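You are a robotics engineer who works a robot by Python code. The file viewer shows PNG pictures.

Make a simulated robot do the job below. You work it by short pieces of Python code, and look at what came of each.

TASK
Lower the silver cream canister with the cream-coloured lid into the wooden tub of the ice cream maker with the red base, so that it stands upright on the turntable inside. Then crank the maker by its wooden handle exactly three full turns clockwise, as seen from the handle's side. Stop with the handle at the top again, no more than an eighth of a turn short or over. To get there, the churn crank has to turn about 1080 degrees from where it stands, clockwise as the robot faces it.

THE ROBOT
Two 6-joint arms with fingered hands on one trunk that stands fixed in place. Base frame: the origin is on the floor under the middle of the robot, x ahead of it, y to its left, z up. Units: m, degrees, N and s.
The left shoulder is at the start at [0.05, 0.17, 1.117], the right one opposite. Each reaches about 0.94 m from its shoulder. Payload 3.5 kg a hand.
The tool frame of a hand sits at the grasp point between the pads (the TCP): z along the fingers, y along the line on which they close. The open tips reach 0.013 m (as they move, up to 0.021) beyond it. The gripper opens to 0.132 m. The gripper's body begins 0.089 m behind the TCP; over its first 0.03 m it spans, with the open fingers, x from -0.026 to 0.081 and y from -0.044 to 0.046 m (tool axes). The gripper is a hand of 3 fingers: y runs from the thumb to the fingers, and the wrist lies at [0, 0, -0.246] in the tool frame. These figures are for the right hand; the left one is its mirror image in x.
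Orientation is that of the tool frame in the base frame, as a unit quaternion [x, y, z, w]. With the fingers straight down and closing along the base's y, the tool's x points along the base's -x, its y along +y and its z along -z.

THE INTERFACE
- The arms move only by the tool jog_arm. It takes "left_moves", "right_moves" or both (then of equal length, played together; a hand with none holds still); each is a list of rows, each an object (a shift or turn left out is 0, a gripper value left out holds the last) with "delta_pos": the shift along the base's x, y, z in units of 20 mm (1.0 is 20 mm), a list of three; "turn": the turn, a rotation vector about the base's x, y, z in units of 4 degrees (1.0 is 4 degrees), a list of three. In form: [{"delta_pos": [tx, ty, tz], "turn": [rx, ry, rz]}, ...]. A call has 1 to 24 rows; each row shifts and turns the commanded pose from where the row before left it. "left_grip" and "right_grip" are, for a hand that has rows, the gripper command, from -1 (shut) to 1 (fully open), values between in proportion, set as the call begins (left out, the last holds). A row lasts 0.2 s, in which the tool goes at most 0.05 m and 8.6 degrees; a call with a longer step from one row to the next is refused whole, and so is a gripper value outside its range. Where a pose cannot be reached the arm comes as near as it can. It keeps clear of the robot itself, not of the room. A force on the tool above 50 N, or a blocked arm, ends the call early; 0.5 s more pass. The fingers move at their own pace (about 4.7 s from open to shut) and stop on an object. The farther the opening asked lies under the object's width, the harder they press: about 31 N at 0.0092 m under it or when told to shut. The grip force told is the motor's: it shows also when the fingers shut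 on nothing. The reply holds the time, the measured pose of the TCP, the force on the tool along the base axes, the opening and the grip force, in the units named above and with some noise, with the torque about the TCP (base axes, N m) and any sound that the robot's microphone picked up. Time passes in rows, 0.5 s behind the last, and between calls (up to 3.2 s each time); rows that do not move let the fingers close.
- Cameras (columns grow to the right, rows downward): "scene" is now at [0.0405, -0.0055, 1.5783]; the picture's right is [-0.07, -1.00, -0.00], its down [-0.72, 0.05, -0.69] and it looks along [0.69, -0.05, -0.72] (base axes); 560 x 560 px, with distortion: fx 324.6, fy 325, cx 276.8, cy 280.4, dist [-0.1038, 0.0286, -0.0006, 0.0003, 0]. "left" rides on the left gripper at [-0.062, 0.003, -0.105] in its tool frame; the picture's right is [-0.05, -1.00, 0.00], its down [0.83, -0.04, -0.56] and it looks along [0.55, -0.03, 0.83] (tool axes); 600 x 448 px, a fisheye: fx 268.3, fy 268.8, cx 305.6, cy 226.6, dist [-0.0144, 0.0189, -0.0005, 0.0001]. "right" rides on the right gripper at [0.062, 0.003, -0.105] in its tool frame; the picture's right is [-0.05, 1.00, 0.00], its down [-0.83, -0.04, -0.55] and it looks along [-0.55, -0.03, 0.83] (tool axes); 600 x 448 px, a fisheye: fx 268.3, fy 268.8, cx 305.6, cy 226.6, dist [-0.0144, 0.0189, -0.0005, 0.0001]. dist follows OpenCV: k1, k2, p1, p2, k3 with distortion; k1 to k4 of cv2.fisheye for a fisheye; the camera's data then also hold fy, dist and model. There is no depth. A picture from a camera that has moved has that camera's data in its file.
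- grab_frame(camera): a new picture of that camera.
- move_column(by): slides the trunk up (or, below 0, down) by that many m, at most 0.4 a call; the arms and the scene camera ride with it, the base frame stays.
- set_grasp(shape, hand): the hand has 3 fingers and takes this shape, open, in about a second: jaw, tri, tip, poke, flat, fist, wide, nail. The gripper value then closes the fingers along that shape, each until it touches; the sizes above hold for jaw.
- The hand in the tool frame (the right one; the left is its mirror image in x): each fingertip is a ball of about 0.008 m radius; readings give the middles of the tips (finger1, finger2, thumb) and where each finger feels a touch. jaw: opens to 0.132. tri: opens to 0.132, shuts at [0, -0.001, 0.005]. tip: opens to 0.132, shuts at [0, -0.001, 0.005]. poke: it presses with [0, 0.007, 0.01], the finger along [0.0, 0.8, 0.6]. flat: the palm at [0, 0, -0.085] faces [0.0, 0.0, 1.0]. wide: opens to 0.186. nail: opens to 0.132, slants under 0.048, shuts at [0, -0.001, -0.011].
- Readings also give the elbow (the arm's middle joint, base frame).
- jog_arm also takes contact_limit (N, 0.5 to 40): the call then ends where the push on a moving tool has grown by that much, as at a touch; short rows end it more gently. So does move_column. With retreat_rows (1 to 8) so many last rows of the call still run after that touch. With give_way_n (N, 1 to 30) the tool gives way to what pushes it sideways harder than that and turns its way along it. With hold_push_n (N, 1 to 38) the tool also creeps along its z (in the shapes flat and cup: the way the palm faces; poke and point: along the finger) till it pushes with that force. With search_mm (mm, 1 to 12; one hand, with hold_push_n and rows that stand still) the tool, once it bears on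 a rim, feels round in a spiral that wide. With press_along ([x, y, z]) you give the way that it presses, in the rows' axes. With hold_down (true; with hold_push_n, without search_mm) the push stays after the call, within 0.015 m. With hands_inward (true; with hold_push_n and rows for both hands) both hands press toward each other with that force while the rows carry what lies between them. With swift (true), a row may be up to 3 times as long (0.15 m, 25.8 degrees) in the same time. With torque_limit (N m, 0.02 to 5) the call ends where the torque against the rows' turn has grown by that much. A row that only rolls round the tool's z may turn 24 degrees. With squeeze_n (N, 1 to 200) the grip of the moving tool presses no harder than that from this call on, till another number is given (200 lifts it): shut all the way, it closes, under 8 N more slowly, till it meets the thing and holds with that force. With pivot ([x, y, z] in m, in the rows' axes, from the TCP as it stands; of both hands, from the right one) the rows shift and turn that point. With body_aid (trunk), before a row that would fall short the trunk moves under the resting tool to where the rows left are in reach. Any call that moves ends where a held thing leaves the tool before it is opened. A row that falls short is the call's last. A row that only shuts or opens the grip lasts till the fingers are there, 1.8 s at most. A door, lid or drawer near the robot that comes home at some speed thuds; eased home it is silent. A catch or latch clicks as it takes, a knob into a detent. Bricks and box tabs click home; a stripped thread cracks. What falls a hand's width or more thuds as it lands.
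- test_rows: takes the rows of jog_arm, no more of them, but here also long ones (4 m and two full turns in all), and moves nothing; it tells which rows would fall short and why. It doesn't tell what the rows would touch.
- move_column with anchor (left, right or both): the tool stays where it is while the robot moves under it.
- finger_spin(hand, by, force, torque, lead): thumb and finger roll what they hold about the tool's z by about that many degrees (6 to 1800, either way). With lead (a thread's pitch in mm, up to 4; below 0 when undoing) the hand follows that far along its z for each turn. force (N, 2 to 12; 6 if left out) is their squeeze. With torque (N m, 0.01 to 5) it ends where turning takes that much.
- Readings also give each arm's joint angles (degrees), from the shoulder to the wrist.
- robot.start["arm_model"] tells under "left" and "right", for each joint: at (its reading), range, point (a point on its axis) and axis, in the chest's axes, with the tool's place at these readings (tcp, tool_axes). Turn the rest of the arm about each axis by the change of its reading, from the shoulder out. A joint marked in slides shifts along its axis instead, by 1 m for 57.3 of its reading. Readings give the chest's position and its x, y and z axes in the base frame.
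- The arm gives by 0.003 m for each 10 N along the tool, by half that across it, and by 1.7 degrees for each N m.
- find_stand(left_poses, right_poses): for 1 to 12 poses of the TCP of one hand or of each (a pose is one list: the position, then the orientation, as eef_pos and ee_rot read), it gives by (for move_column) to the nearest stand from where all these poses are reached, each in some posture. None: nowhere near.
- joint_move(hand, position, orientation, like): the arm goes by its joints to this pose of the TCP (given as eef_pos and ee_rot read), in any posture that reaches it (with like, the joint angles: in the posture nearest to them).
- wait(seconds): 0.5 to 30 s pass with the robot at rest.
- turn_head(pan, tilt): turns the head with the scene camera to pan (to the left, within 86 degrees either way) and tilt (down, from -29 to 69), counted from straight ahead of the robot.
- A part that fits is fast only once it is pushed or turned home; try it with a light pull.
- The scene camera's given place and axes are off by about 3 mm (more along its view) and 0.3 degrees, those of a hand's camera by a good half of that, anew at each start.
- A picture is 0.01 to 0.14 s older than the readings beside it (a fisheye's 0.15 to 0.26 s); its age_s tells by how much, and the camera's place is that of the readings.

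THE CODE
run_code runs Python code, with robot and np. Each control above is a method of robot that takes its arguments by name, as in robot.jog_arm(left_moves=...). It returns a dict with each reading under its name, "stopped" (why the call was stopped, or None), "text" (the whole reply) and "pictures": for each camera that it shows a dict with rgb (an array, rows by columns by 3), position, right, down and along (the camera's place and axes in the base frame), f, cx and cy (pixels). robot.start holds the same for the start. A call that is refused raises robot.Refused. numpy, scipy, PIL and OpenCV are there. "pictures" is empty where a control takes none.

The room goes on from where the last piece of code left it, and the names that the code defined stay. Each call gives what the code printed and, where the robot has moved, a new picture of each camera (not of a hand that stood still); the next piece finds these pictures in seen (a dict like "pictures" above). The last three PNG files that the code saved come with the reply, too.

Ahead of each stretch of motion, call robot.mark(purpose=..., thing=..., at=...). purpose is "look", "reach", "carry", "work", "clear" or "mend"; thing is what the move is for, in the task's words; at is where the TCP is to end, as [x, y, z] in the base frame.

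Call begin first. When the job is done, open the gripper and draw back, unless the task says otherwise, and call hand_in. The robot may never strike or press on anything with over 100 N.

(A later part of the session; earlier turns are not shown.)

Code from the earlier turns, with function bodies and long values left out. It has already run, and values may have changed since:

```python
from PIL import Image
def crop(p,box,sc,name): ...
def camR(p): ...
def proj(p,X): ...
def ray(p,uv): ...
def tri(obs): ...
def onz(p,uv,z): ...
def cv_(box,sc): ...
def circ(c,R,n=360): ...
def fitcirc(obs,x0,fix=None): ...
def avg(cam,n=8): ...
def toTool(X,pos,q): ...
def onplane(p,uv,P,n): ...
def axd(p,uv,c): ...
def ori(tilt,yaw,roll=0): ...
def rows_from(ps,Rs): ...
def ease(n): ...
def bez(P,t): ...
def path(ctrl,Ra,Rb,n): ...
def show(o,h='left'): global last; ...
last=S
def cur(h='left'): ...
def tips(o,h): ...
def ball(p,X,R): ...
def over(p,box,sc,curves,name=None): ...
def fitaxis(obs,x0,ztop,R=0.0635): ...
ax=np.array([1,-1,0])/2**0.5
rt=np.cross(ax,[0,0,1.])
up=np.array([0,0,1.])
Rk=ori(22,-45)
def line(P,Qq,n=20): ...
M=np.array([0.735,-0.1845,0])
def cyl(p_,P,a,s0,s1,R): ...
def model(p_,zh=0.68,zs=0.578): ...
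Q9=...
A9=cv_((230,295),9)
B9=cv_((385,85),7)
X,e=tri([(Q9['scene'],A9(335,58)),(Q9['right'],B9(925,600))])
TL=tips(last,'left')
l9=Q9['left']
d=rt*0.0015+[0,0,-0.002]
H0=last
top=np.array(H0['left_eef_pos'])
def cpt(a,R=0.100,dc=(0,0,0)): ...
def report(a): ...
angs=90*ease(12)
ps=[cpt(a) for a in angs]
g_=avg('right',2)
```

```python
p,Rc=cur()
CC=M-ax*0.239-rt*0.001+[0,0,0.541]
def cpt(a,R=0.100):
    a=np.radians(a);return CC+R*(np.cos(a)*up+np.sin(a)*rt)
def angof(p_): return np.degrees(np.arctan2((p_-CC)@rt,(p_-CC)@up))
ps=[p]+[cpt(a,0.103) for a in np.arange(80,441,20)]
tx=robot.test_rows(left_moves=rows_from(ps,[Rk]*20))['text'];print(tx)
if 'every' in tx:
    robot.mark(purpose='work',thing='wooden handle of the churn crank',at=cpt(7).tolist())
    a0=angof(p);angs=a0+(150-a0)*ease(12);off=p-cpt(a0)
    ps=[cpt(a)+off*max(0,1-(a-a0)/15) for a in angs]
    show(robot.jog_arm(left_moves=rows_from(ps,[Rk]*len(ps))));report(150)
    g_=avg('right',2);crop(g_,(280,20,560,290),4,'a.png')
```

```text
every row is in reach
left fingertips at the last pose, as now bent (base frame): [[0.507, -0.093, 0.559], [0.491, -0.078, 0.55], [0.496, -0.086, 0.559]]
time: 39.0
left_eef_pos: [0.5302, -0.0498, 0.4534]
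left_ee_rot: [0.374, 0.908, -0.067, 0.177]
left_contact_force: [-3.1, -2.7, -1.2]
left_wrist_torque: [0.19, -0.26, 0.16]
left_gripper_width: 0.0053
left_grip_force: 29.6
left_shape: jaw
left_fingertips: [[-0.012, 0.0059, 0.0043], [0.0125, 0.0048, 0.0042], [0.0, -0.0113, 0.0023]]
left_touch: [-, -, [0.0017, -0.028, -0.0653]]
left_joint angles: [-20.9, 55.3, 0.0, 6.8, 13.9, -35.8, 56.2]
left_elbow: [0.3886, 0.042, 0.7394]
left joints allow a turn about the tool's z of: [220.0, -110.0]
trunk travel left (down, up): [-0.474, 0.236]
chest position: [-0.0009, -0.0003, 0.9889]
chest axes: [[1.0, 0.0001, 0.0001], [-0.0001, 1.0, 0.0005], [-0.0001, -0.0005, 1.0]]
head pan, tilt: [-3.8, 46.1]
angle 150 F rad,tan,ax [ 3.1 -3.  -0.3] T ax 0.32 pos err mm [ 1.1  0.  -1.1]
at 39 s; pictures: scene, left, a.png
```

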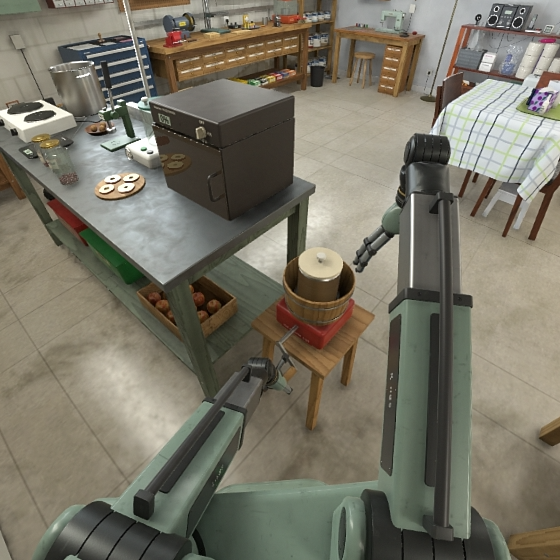

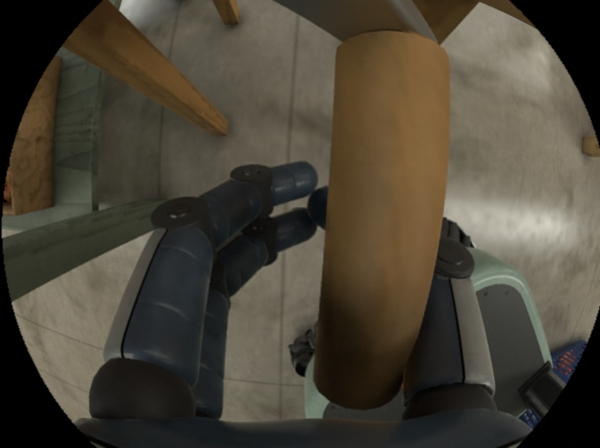

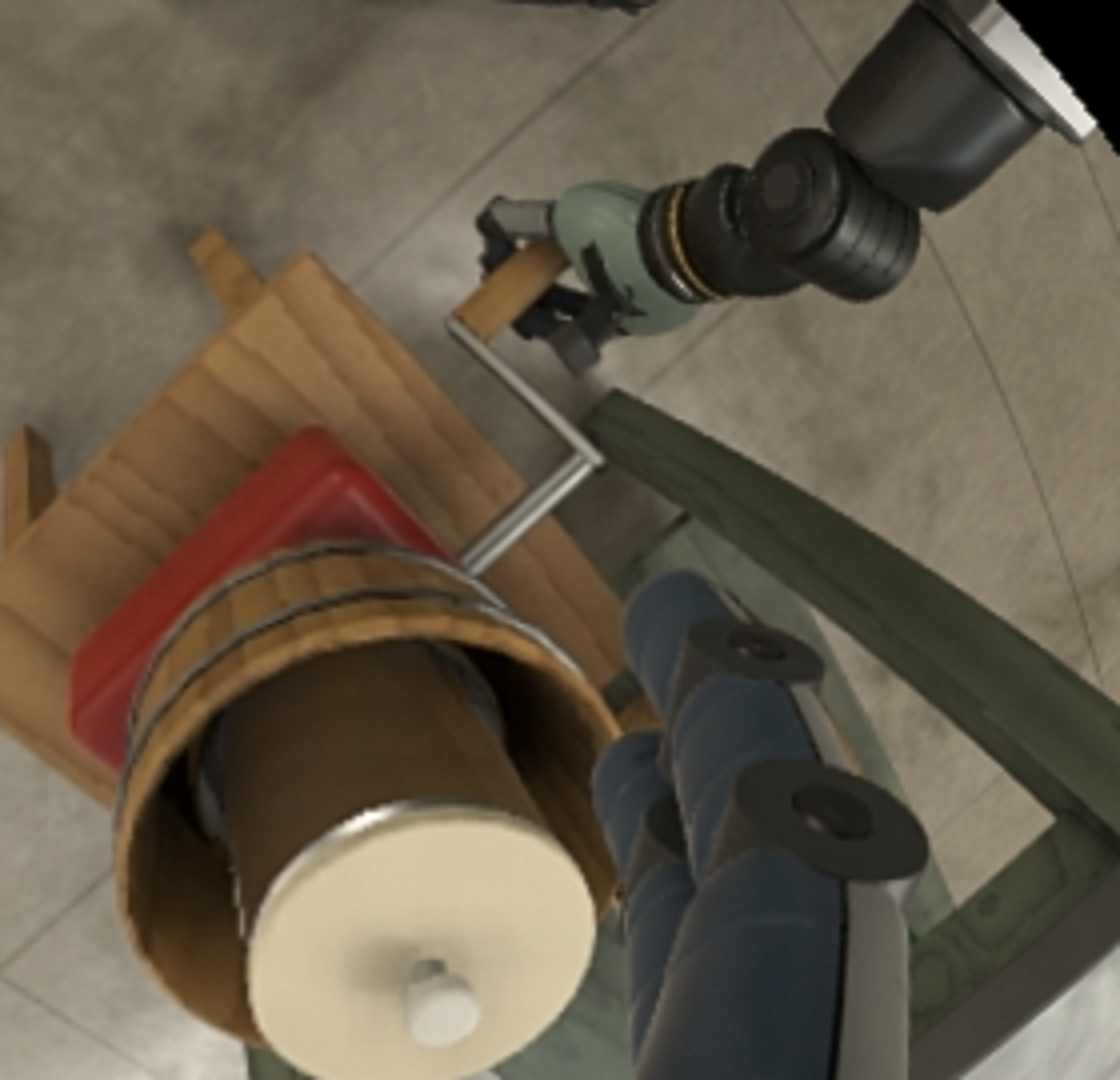

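```python
angs=150+210*ease(18)
ps=[cpt(a) for a in angs]
show(robot.jog_arm(left_moves=rows_from(ps,[Rk]*len(ps))));report(360)
g_=avg('right',2);crop(g_,(280,20,560,290),4,'a.png')
```

```text
time: 43.2
left_eef_pos: [0.5676, -0.0136, 0.6432]
left_ee_rot: [0.376, 0.907, -0.072, 0.175]
left_contact_force: [1.6, 1.7, 0.3]
left_wrist_torque: [0.0, 0.08, -0.07]
left_gripper_width: 0.0048
left_grip_force: 12.7
left_shape: jaw
left_fingertips: [[-0.012, 0.0059, 0.0043], [0.0119, 0.0046, 0.0056], [-0.0003, -0.0097, 0.0022]]
left_touch: [[-0.0126, 0.0251, -0.031], [0.0123, 0.0265, -0.0517], -]
left_joint angles: [-14.7, 75.9, 0.0, 3.5, 12.7, -57.4, 54.7]
left_elbow: [0.4072, 0.0756, 0.8962]
left joints allow a turn about the tool's z of: [220.0, -110.0]
trunk travel left (down, up): [-0.474, 0.236]
chest position: [-0.0008, -0.0001, 0.9889]
chest axes: [[1.0, 0.0, -0.0001], [0.0, 1.0, 0.0002], [0.0001, -0.0002, 1.0]]
head pan, tilt: [-3.8, 46.1]
angle 360 F rad,tan,ax [ 0.3 -2.3 -0.1] T ax -0.06 pos err mm [ 2.2 -1.5 -0.2]
at 43 s; pictures: scene, left, a.png
```

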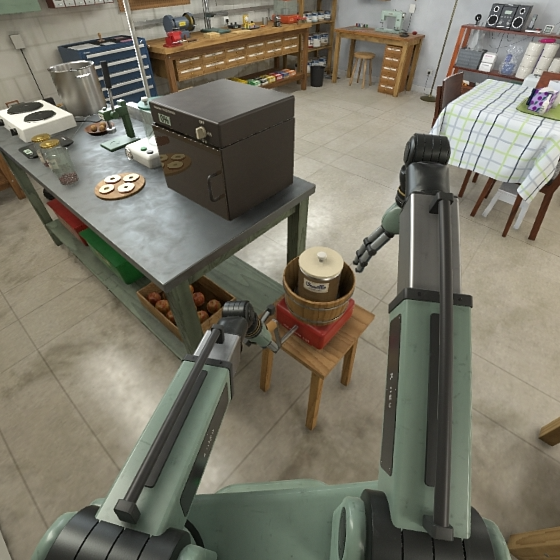

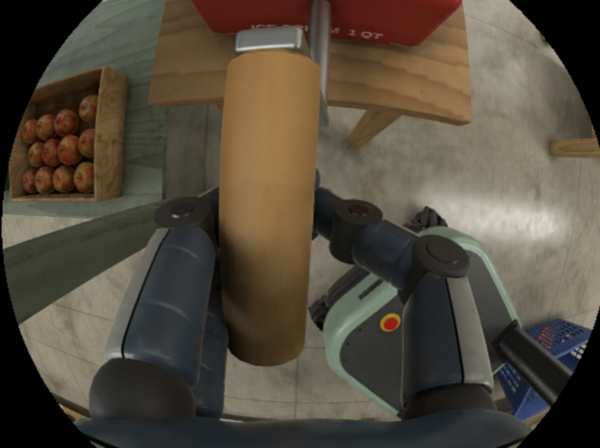

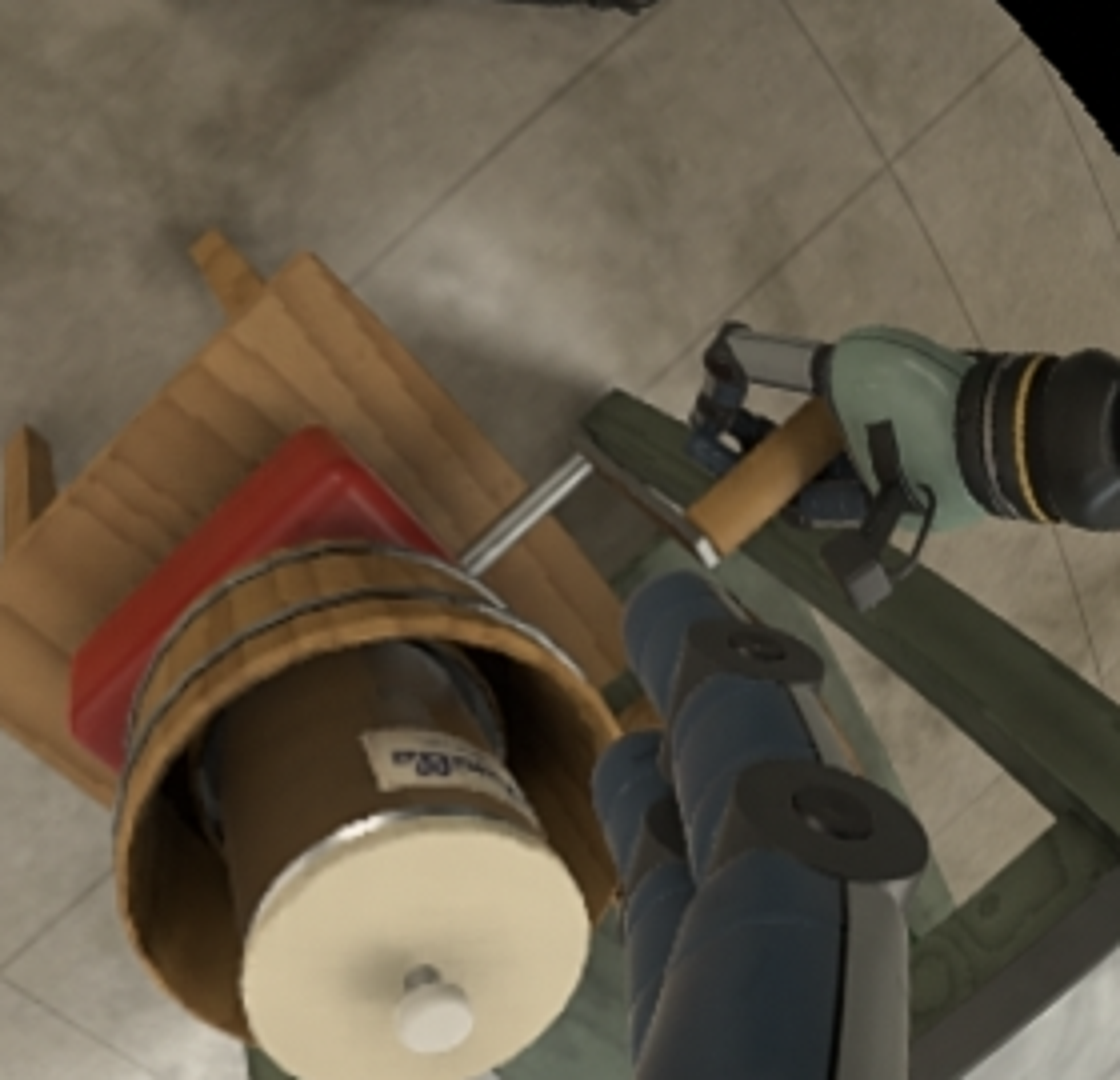

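```python
def prof(w): w=np.array(w,float);return np.r_[0,np.cumsum(w)]/w.sum()
angs=360+360*prof([0.5,0.85]+[1]*20+[0.85,0.5])
ps=[cpt(a) for a in angs]
show(robot.jog_arm(left_moves=rows_from(ps,[Rk]*len(ps))));report(720)
```

```text
time: 48.6
left_eef_pos: [0.5697, -0.0145, 0.6414]
left_ee_rot: [0.375, 0.907, -0.072, 0.176]
left_contact_force: [2.0, 3.4, 1.1]
left_wrist_torque: [-0.11, 0.08, -0.04]
left_gripper_width: 0.0029
left_grip_force: 2.8
left_shape: jaw
left_fingertips: [[-0.012, 0.0025, 0.0028], [0.0119, -0.0015, 0.0026], [-0.0007, -0.0028, -0.0028]]
left_touch: [[-0.0132, 0.0216, -0.0306], [0.0123, 0.0251, -0.0506], -]
left_joint angles: [-14.8, 76.0, 0.0, 3.7, 12.7, -57.4, 54.8]
left_elbow: [0.4127, 0.0743, 0.8941]
left joints allow a turn about the tool's z of: [220.0, -110.0]
trunk travel left (down, up): [-0.474, 0.236]
chest position: [-0.0007, -0.0, 0.9889]
chest axes: [[1.0, 0.0, -0.0002], [0.0, 1.0, 0.0001], [0.0002, -0.0001, 1.0]]
head pan, tilt: [-3.8, 46.1]
angle 720 F rad,tan,ax [ 1.1 -3.8 -1. ] T ax -0.13 pos err mm [ 0.4 -2.3  1.9]
at 49 s; pictures: scene
```

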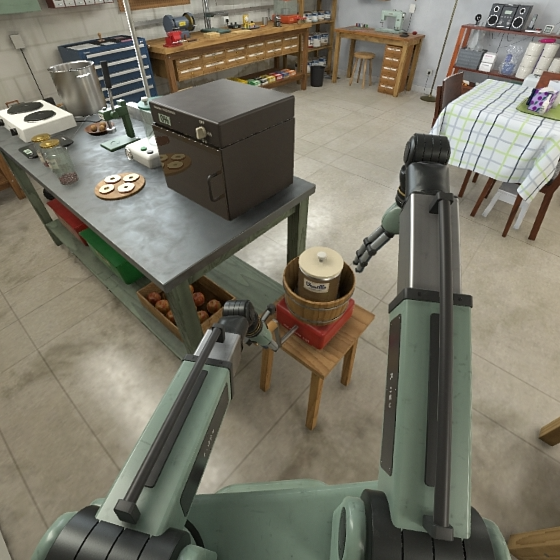

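```python
angs=720+368*prof([0.55,0.9]+[1]*19+[0.85,0.6,0.3])
ps=[cpt(a) for a in angs]
show(robot.jog_arm(left_moves=rows_from(ps,[Rk]*len(ps))));report(1088)
g_=avg('right',2);crop(g_,(280,20,560,290),4,'a.png');l_=avg('left',2);Image.fromarray(l_['rgb']).save('b.png')
```

```text
time: 54.0
left_eef_pos: [0.5585, -0.0219, 0.642]
left_ee_rot: [0.375, 0.907, -0.072, 0.176]
left_contact_force: [1.5, 2.6, 1.2]
left_wrist_torque: [-0.08, 0.07, -0.06]
left_gripper_width: 0.0007
left_grip_force: 3.0
left_shape: jaw
left_fingertips: [[-0.012, 0.002, 0.0034], [0.0128, 0.0003, 0.003], [-0.0006, -0.0058, -0.0005]]
left_touch: [[-0.0135, 0.0234, -0.0341], [0.0115, 0.0248, -0.0511], -]
left_joint angles: [-16.0, 75.7, 0.0, 3.3, 12.3, -56.8, 56.1]
left_elbow: [0.4049, 0.0666, 0.8982]
left joints allow a turn about the tool's z of: [220.0, -110.0]
trunk travel left (down, up): [-0.474, 0.236]
chest position: [-0.0008, -0.0, 0.9889]
chest axes: [[1.0, 0.0, -0.0001], [0.0, 1.0, 0.0001], [0.0001, -0.0001, 1.0]]
head pan, tilt: [-3.8, 46.1]
angle 1088 F rad,tan,ax [ 0.8 -3.  -0.8] T ax -0.11 pos err mm [ 1.5 -3.3 -0.8]
at 54 s; pictures: scene, left, a.png, b.png
```

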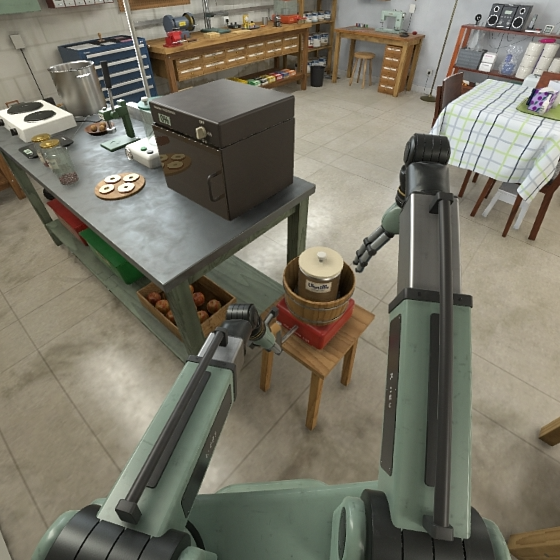

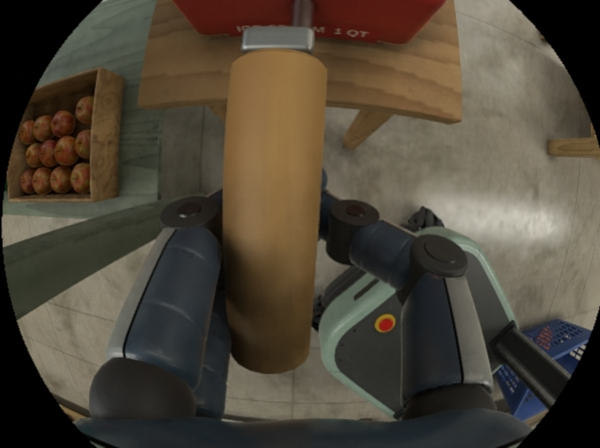

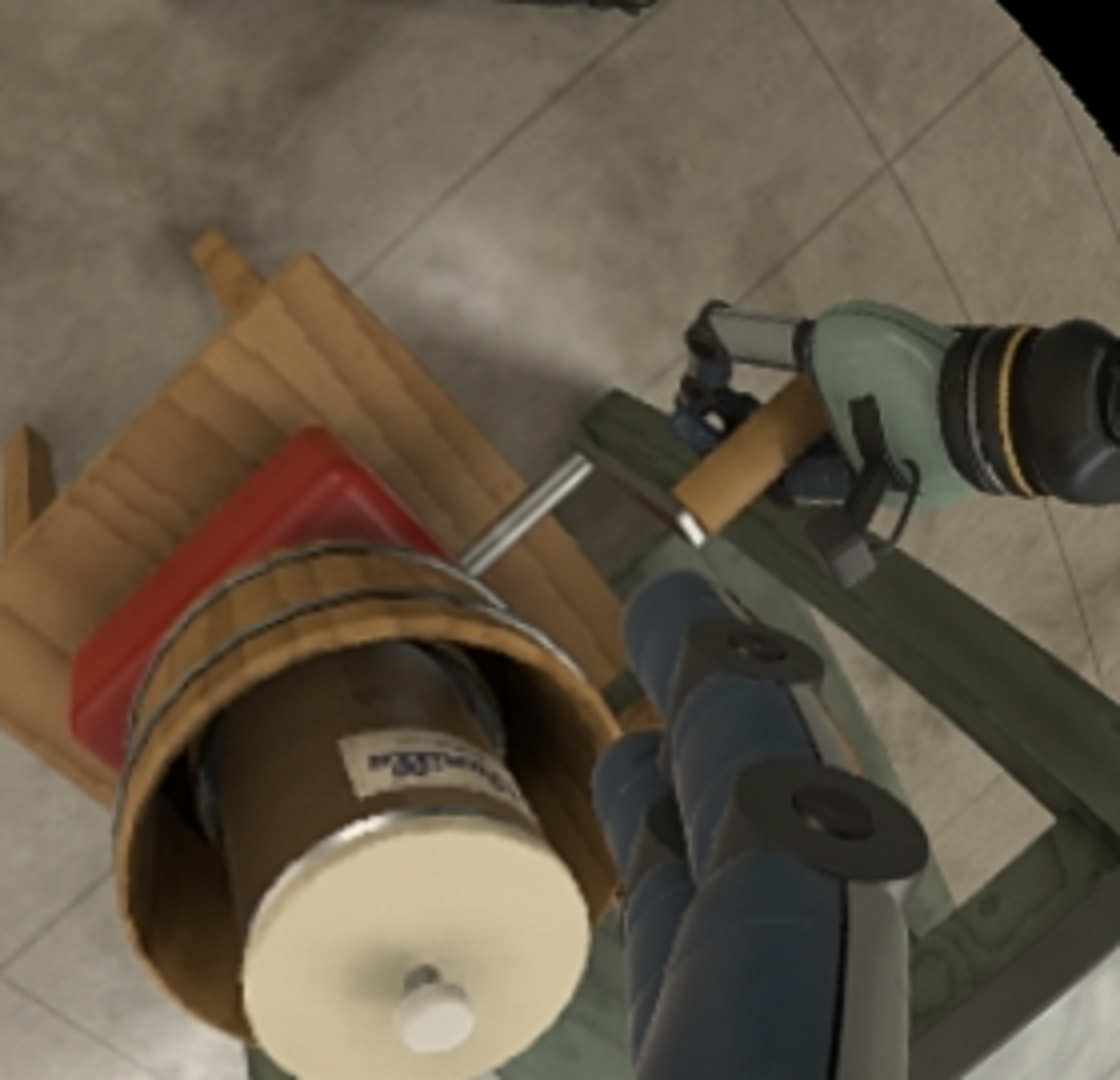

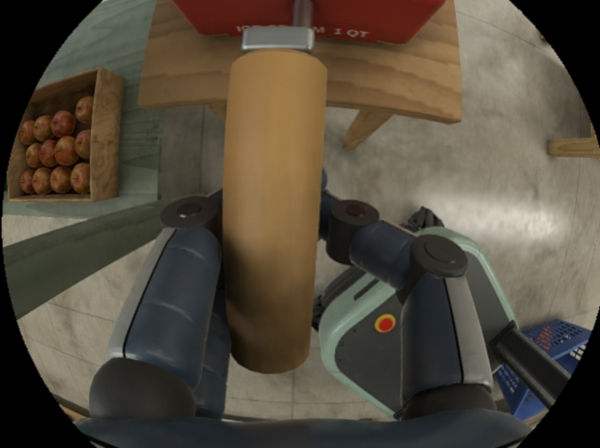

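```python
p,Rc=cur()
p1=p-rt*0.011;p2=p1-ax*0.035+[0,0,0.15]
robot.mark(purpose='clear',thing='wooden handle of the churn crank',at=p2.tolist())
ps=[p+(p1-p)*t for t in ease(3)]+[p1]*4+path([p1,p2],Rk,Rk,11)[0][1:]
show(robot.jog_arm(left_moves=rows_from(ps,[Rk]*len(ps)),left_grip=1))
g_=avg('right',3);over(g_,(280,60,560,310),4,model(g_),'a.png');s_=avg('scene',3);over(s_,(240,230,380,370),6,model(s_),'b.png')
```

```text
time: 58.8
left_eef_pos: [0.5413, 0.008, 0.789]
left_ee_rot: [0.375, 0.907, -0.071, 0.175]
left_contact_force: [0.9, -0.7, -0.3]
left_wrist_torque: [0.03, 0.01, -0.01]
left_gripper_width: 0.1319
left_grip_force: 0.0
left_shape: jaw
left_fingertips: [[-0.0115, 0.073, 0.0059], [0.0119, 0.0736, 0.0053], [0.0001, -0.0749, 0.0039]]
left_joint angles: [-13.0, 93.8, 0.0, 1.0, 11.6, -75.2, 56.9]
left_elbow: [0.377, 0.0959, 1.0107]
left joints allow a turn about the tool's z of: [230.0, -110.0]
trunk travel left (down, up): [-0.474, 0.236]
chest position: [-0.0008, -0.0002, 0.9889]
chest axes: [[1.0, 0.0, -0.0001], [0.0, 1.0, 0.0003], [0.0001, -0.0003, 1.0]]
head pan, tilt: [-3.8, 46.1]
at 59 s; pictures: scene, left, a.png, b.png
```

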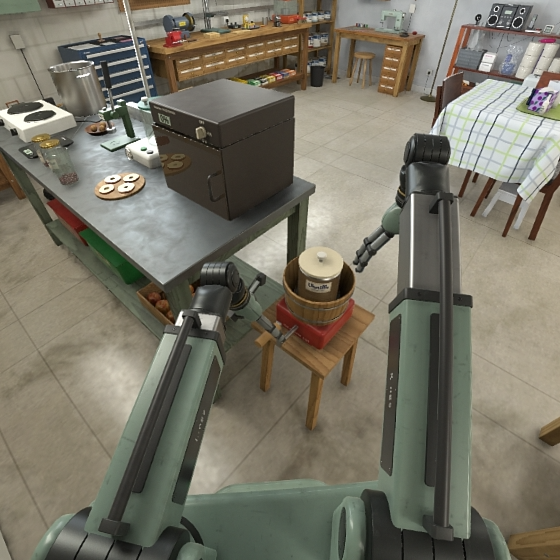

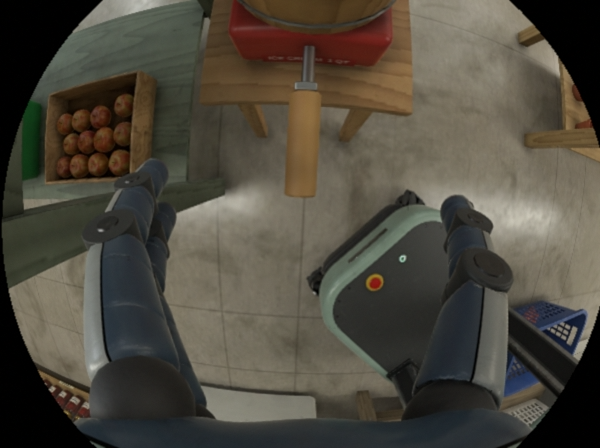

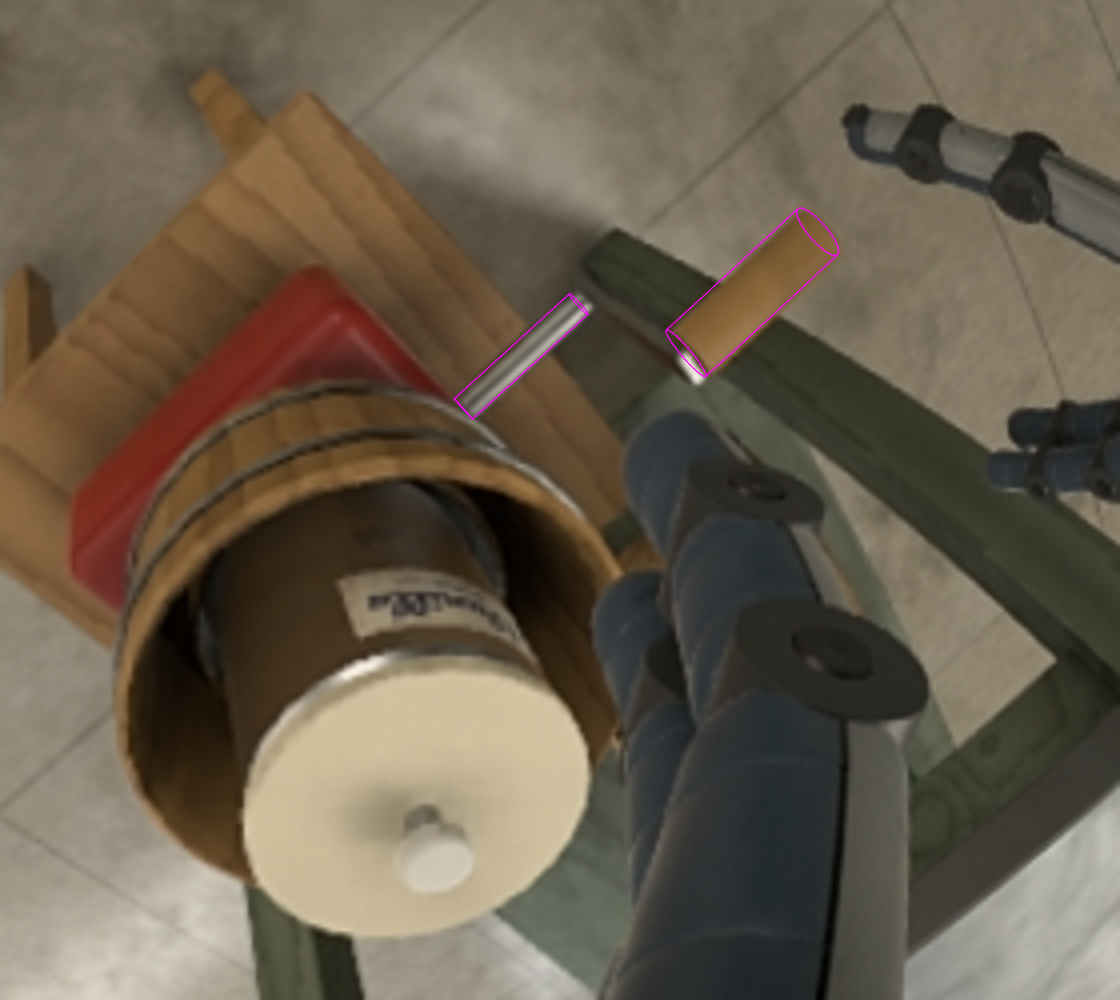

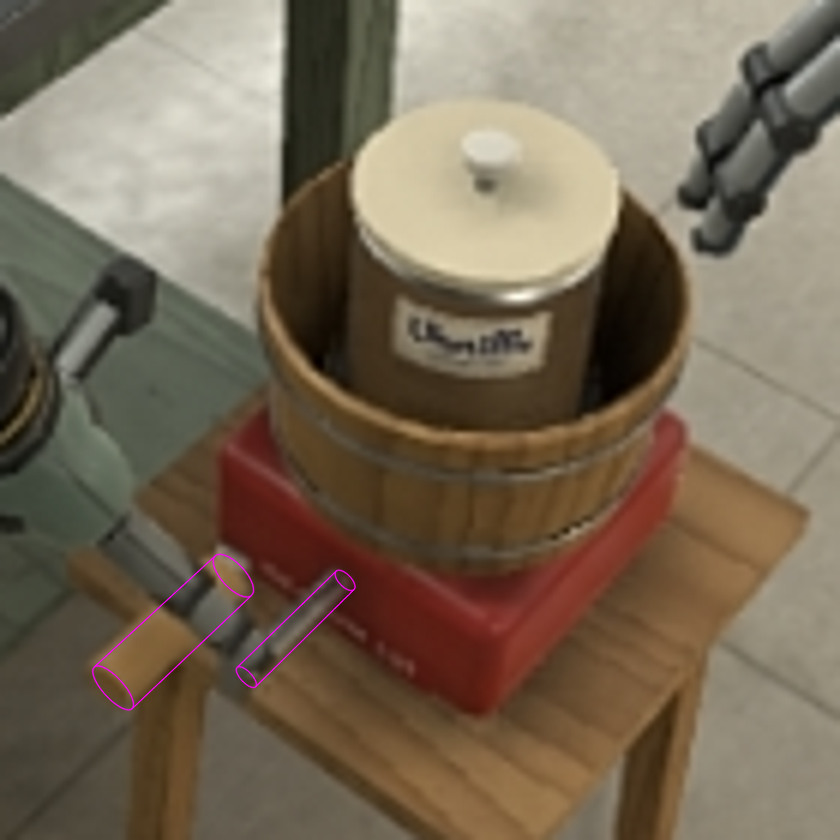

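Request:
hand_in()

```text
Handed in.
```

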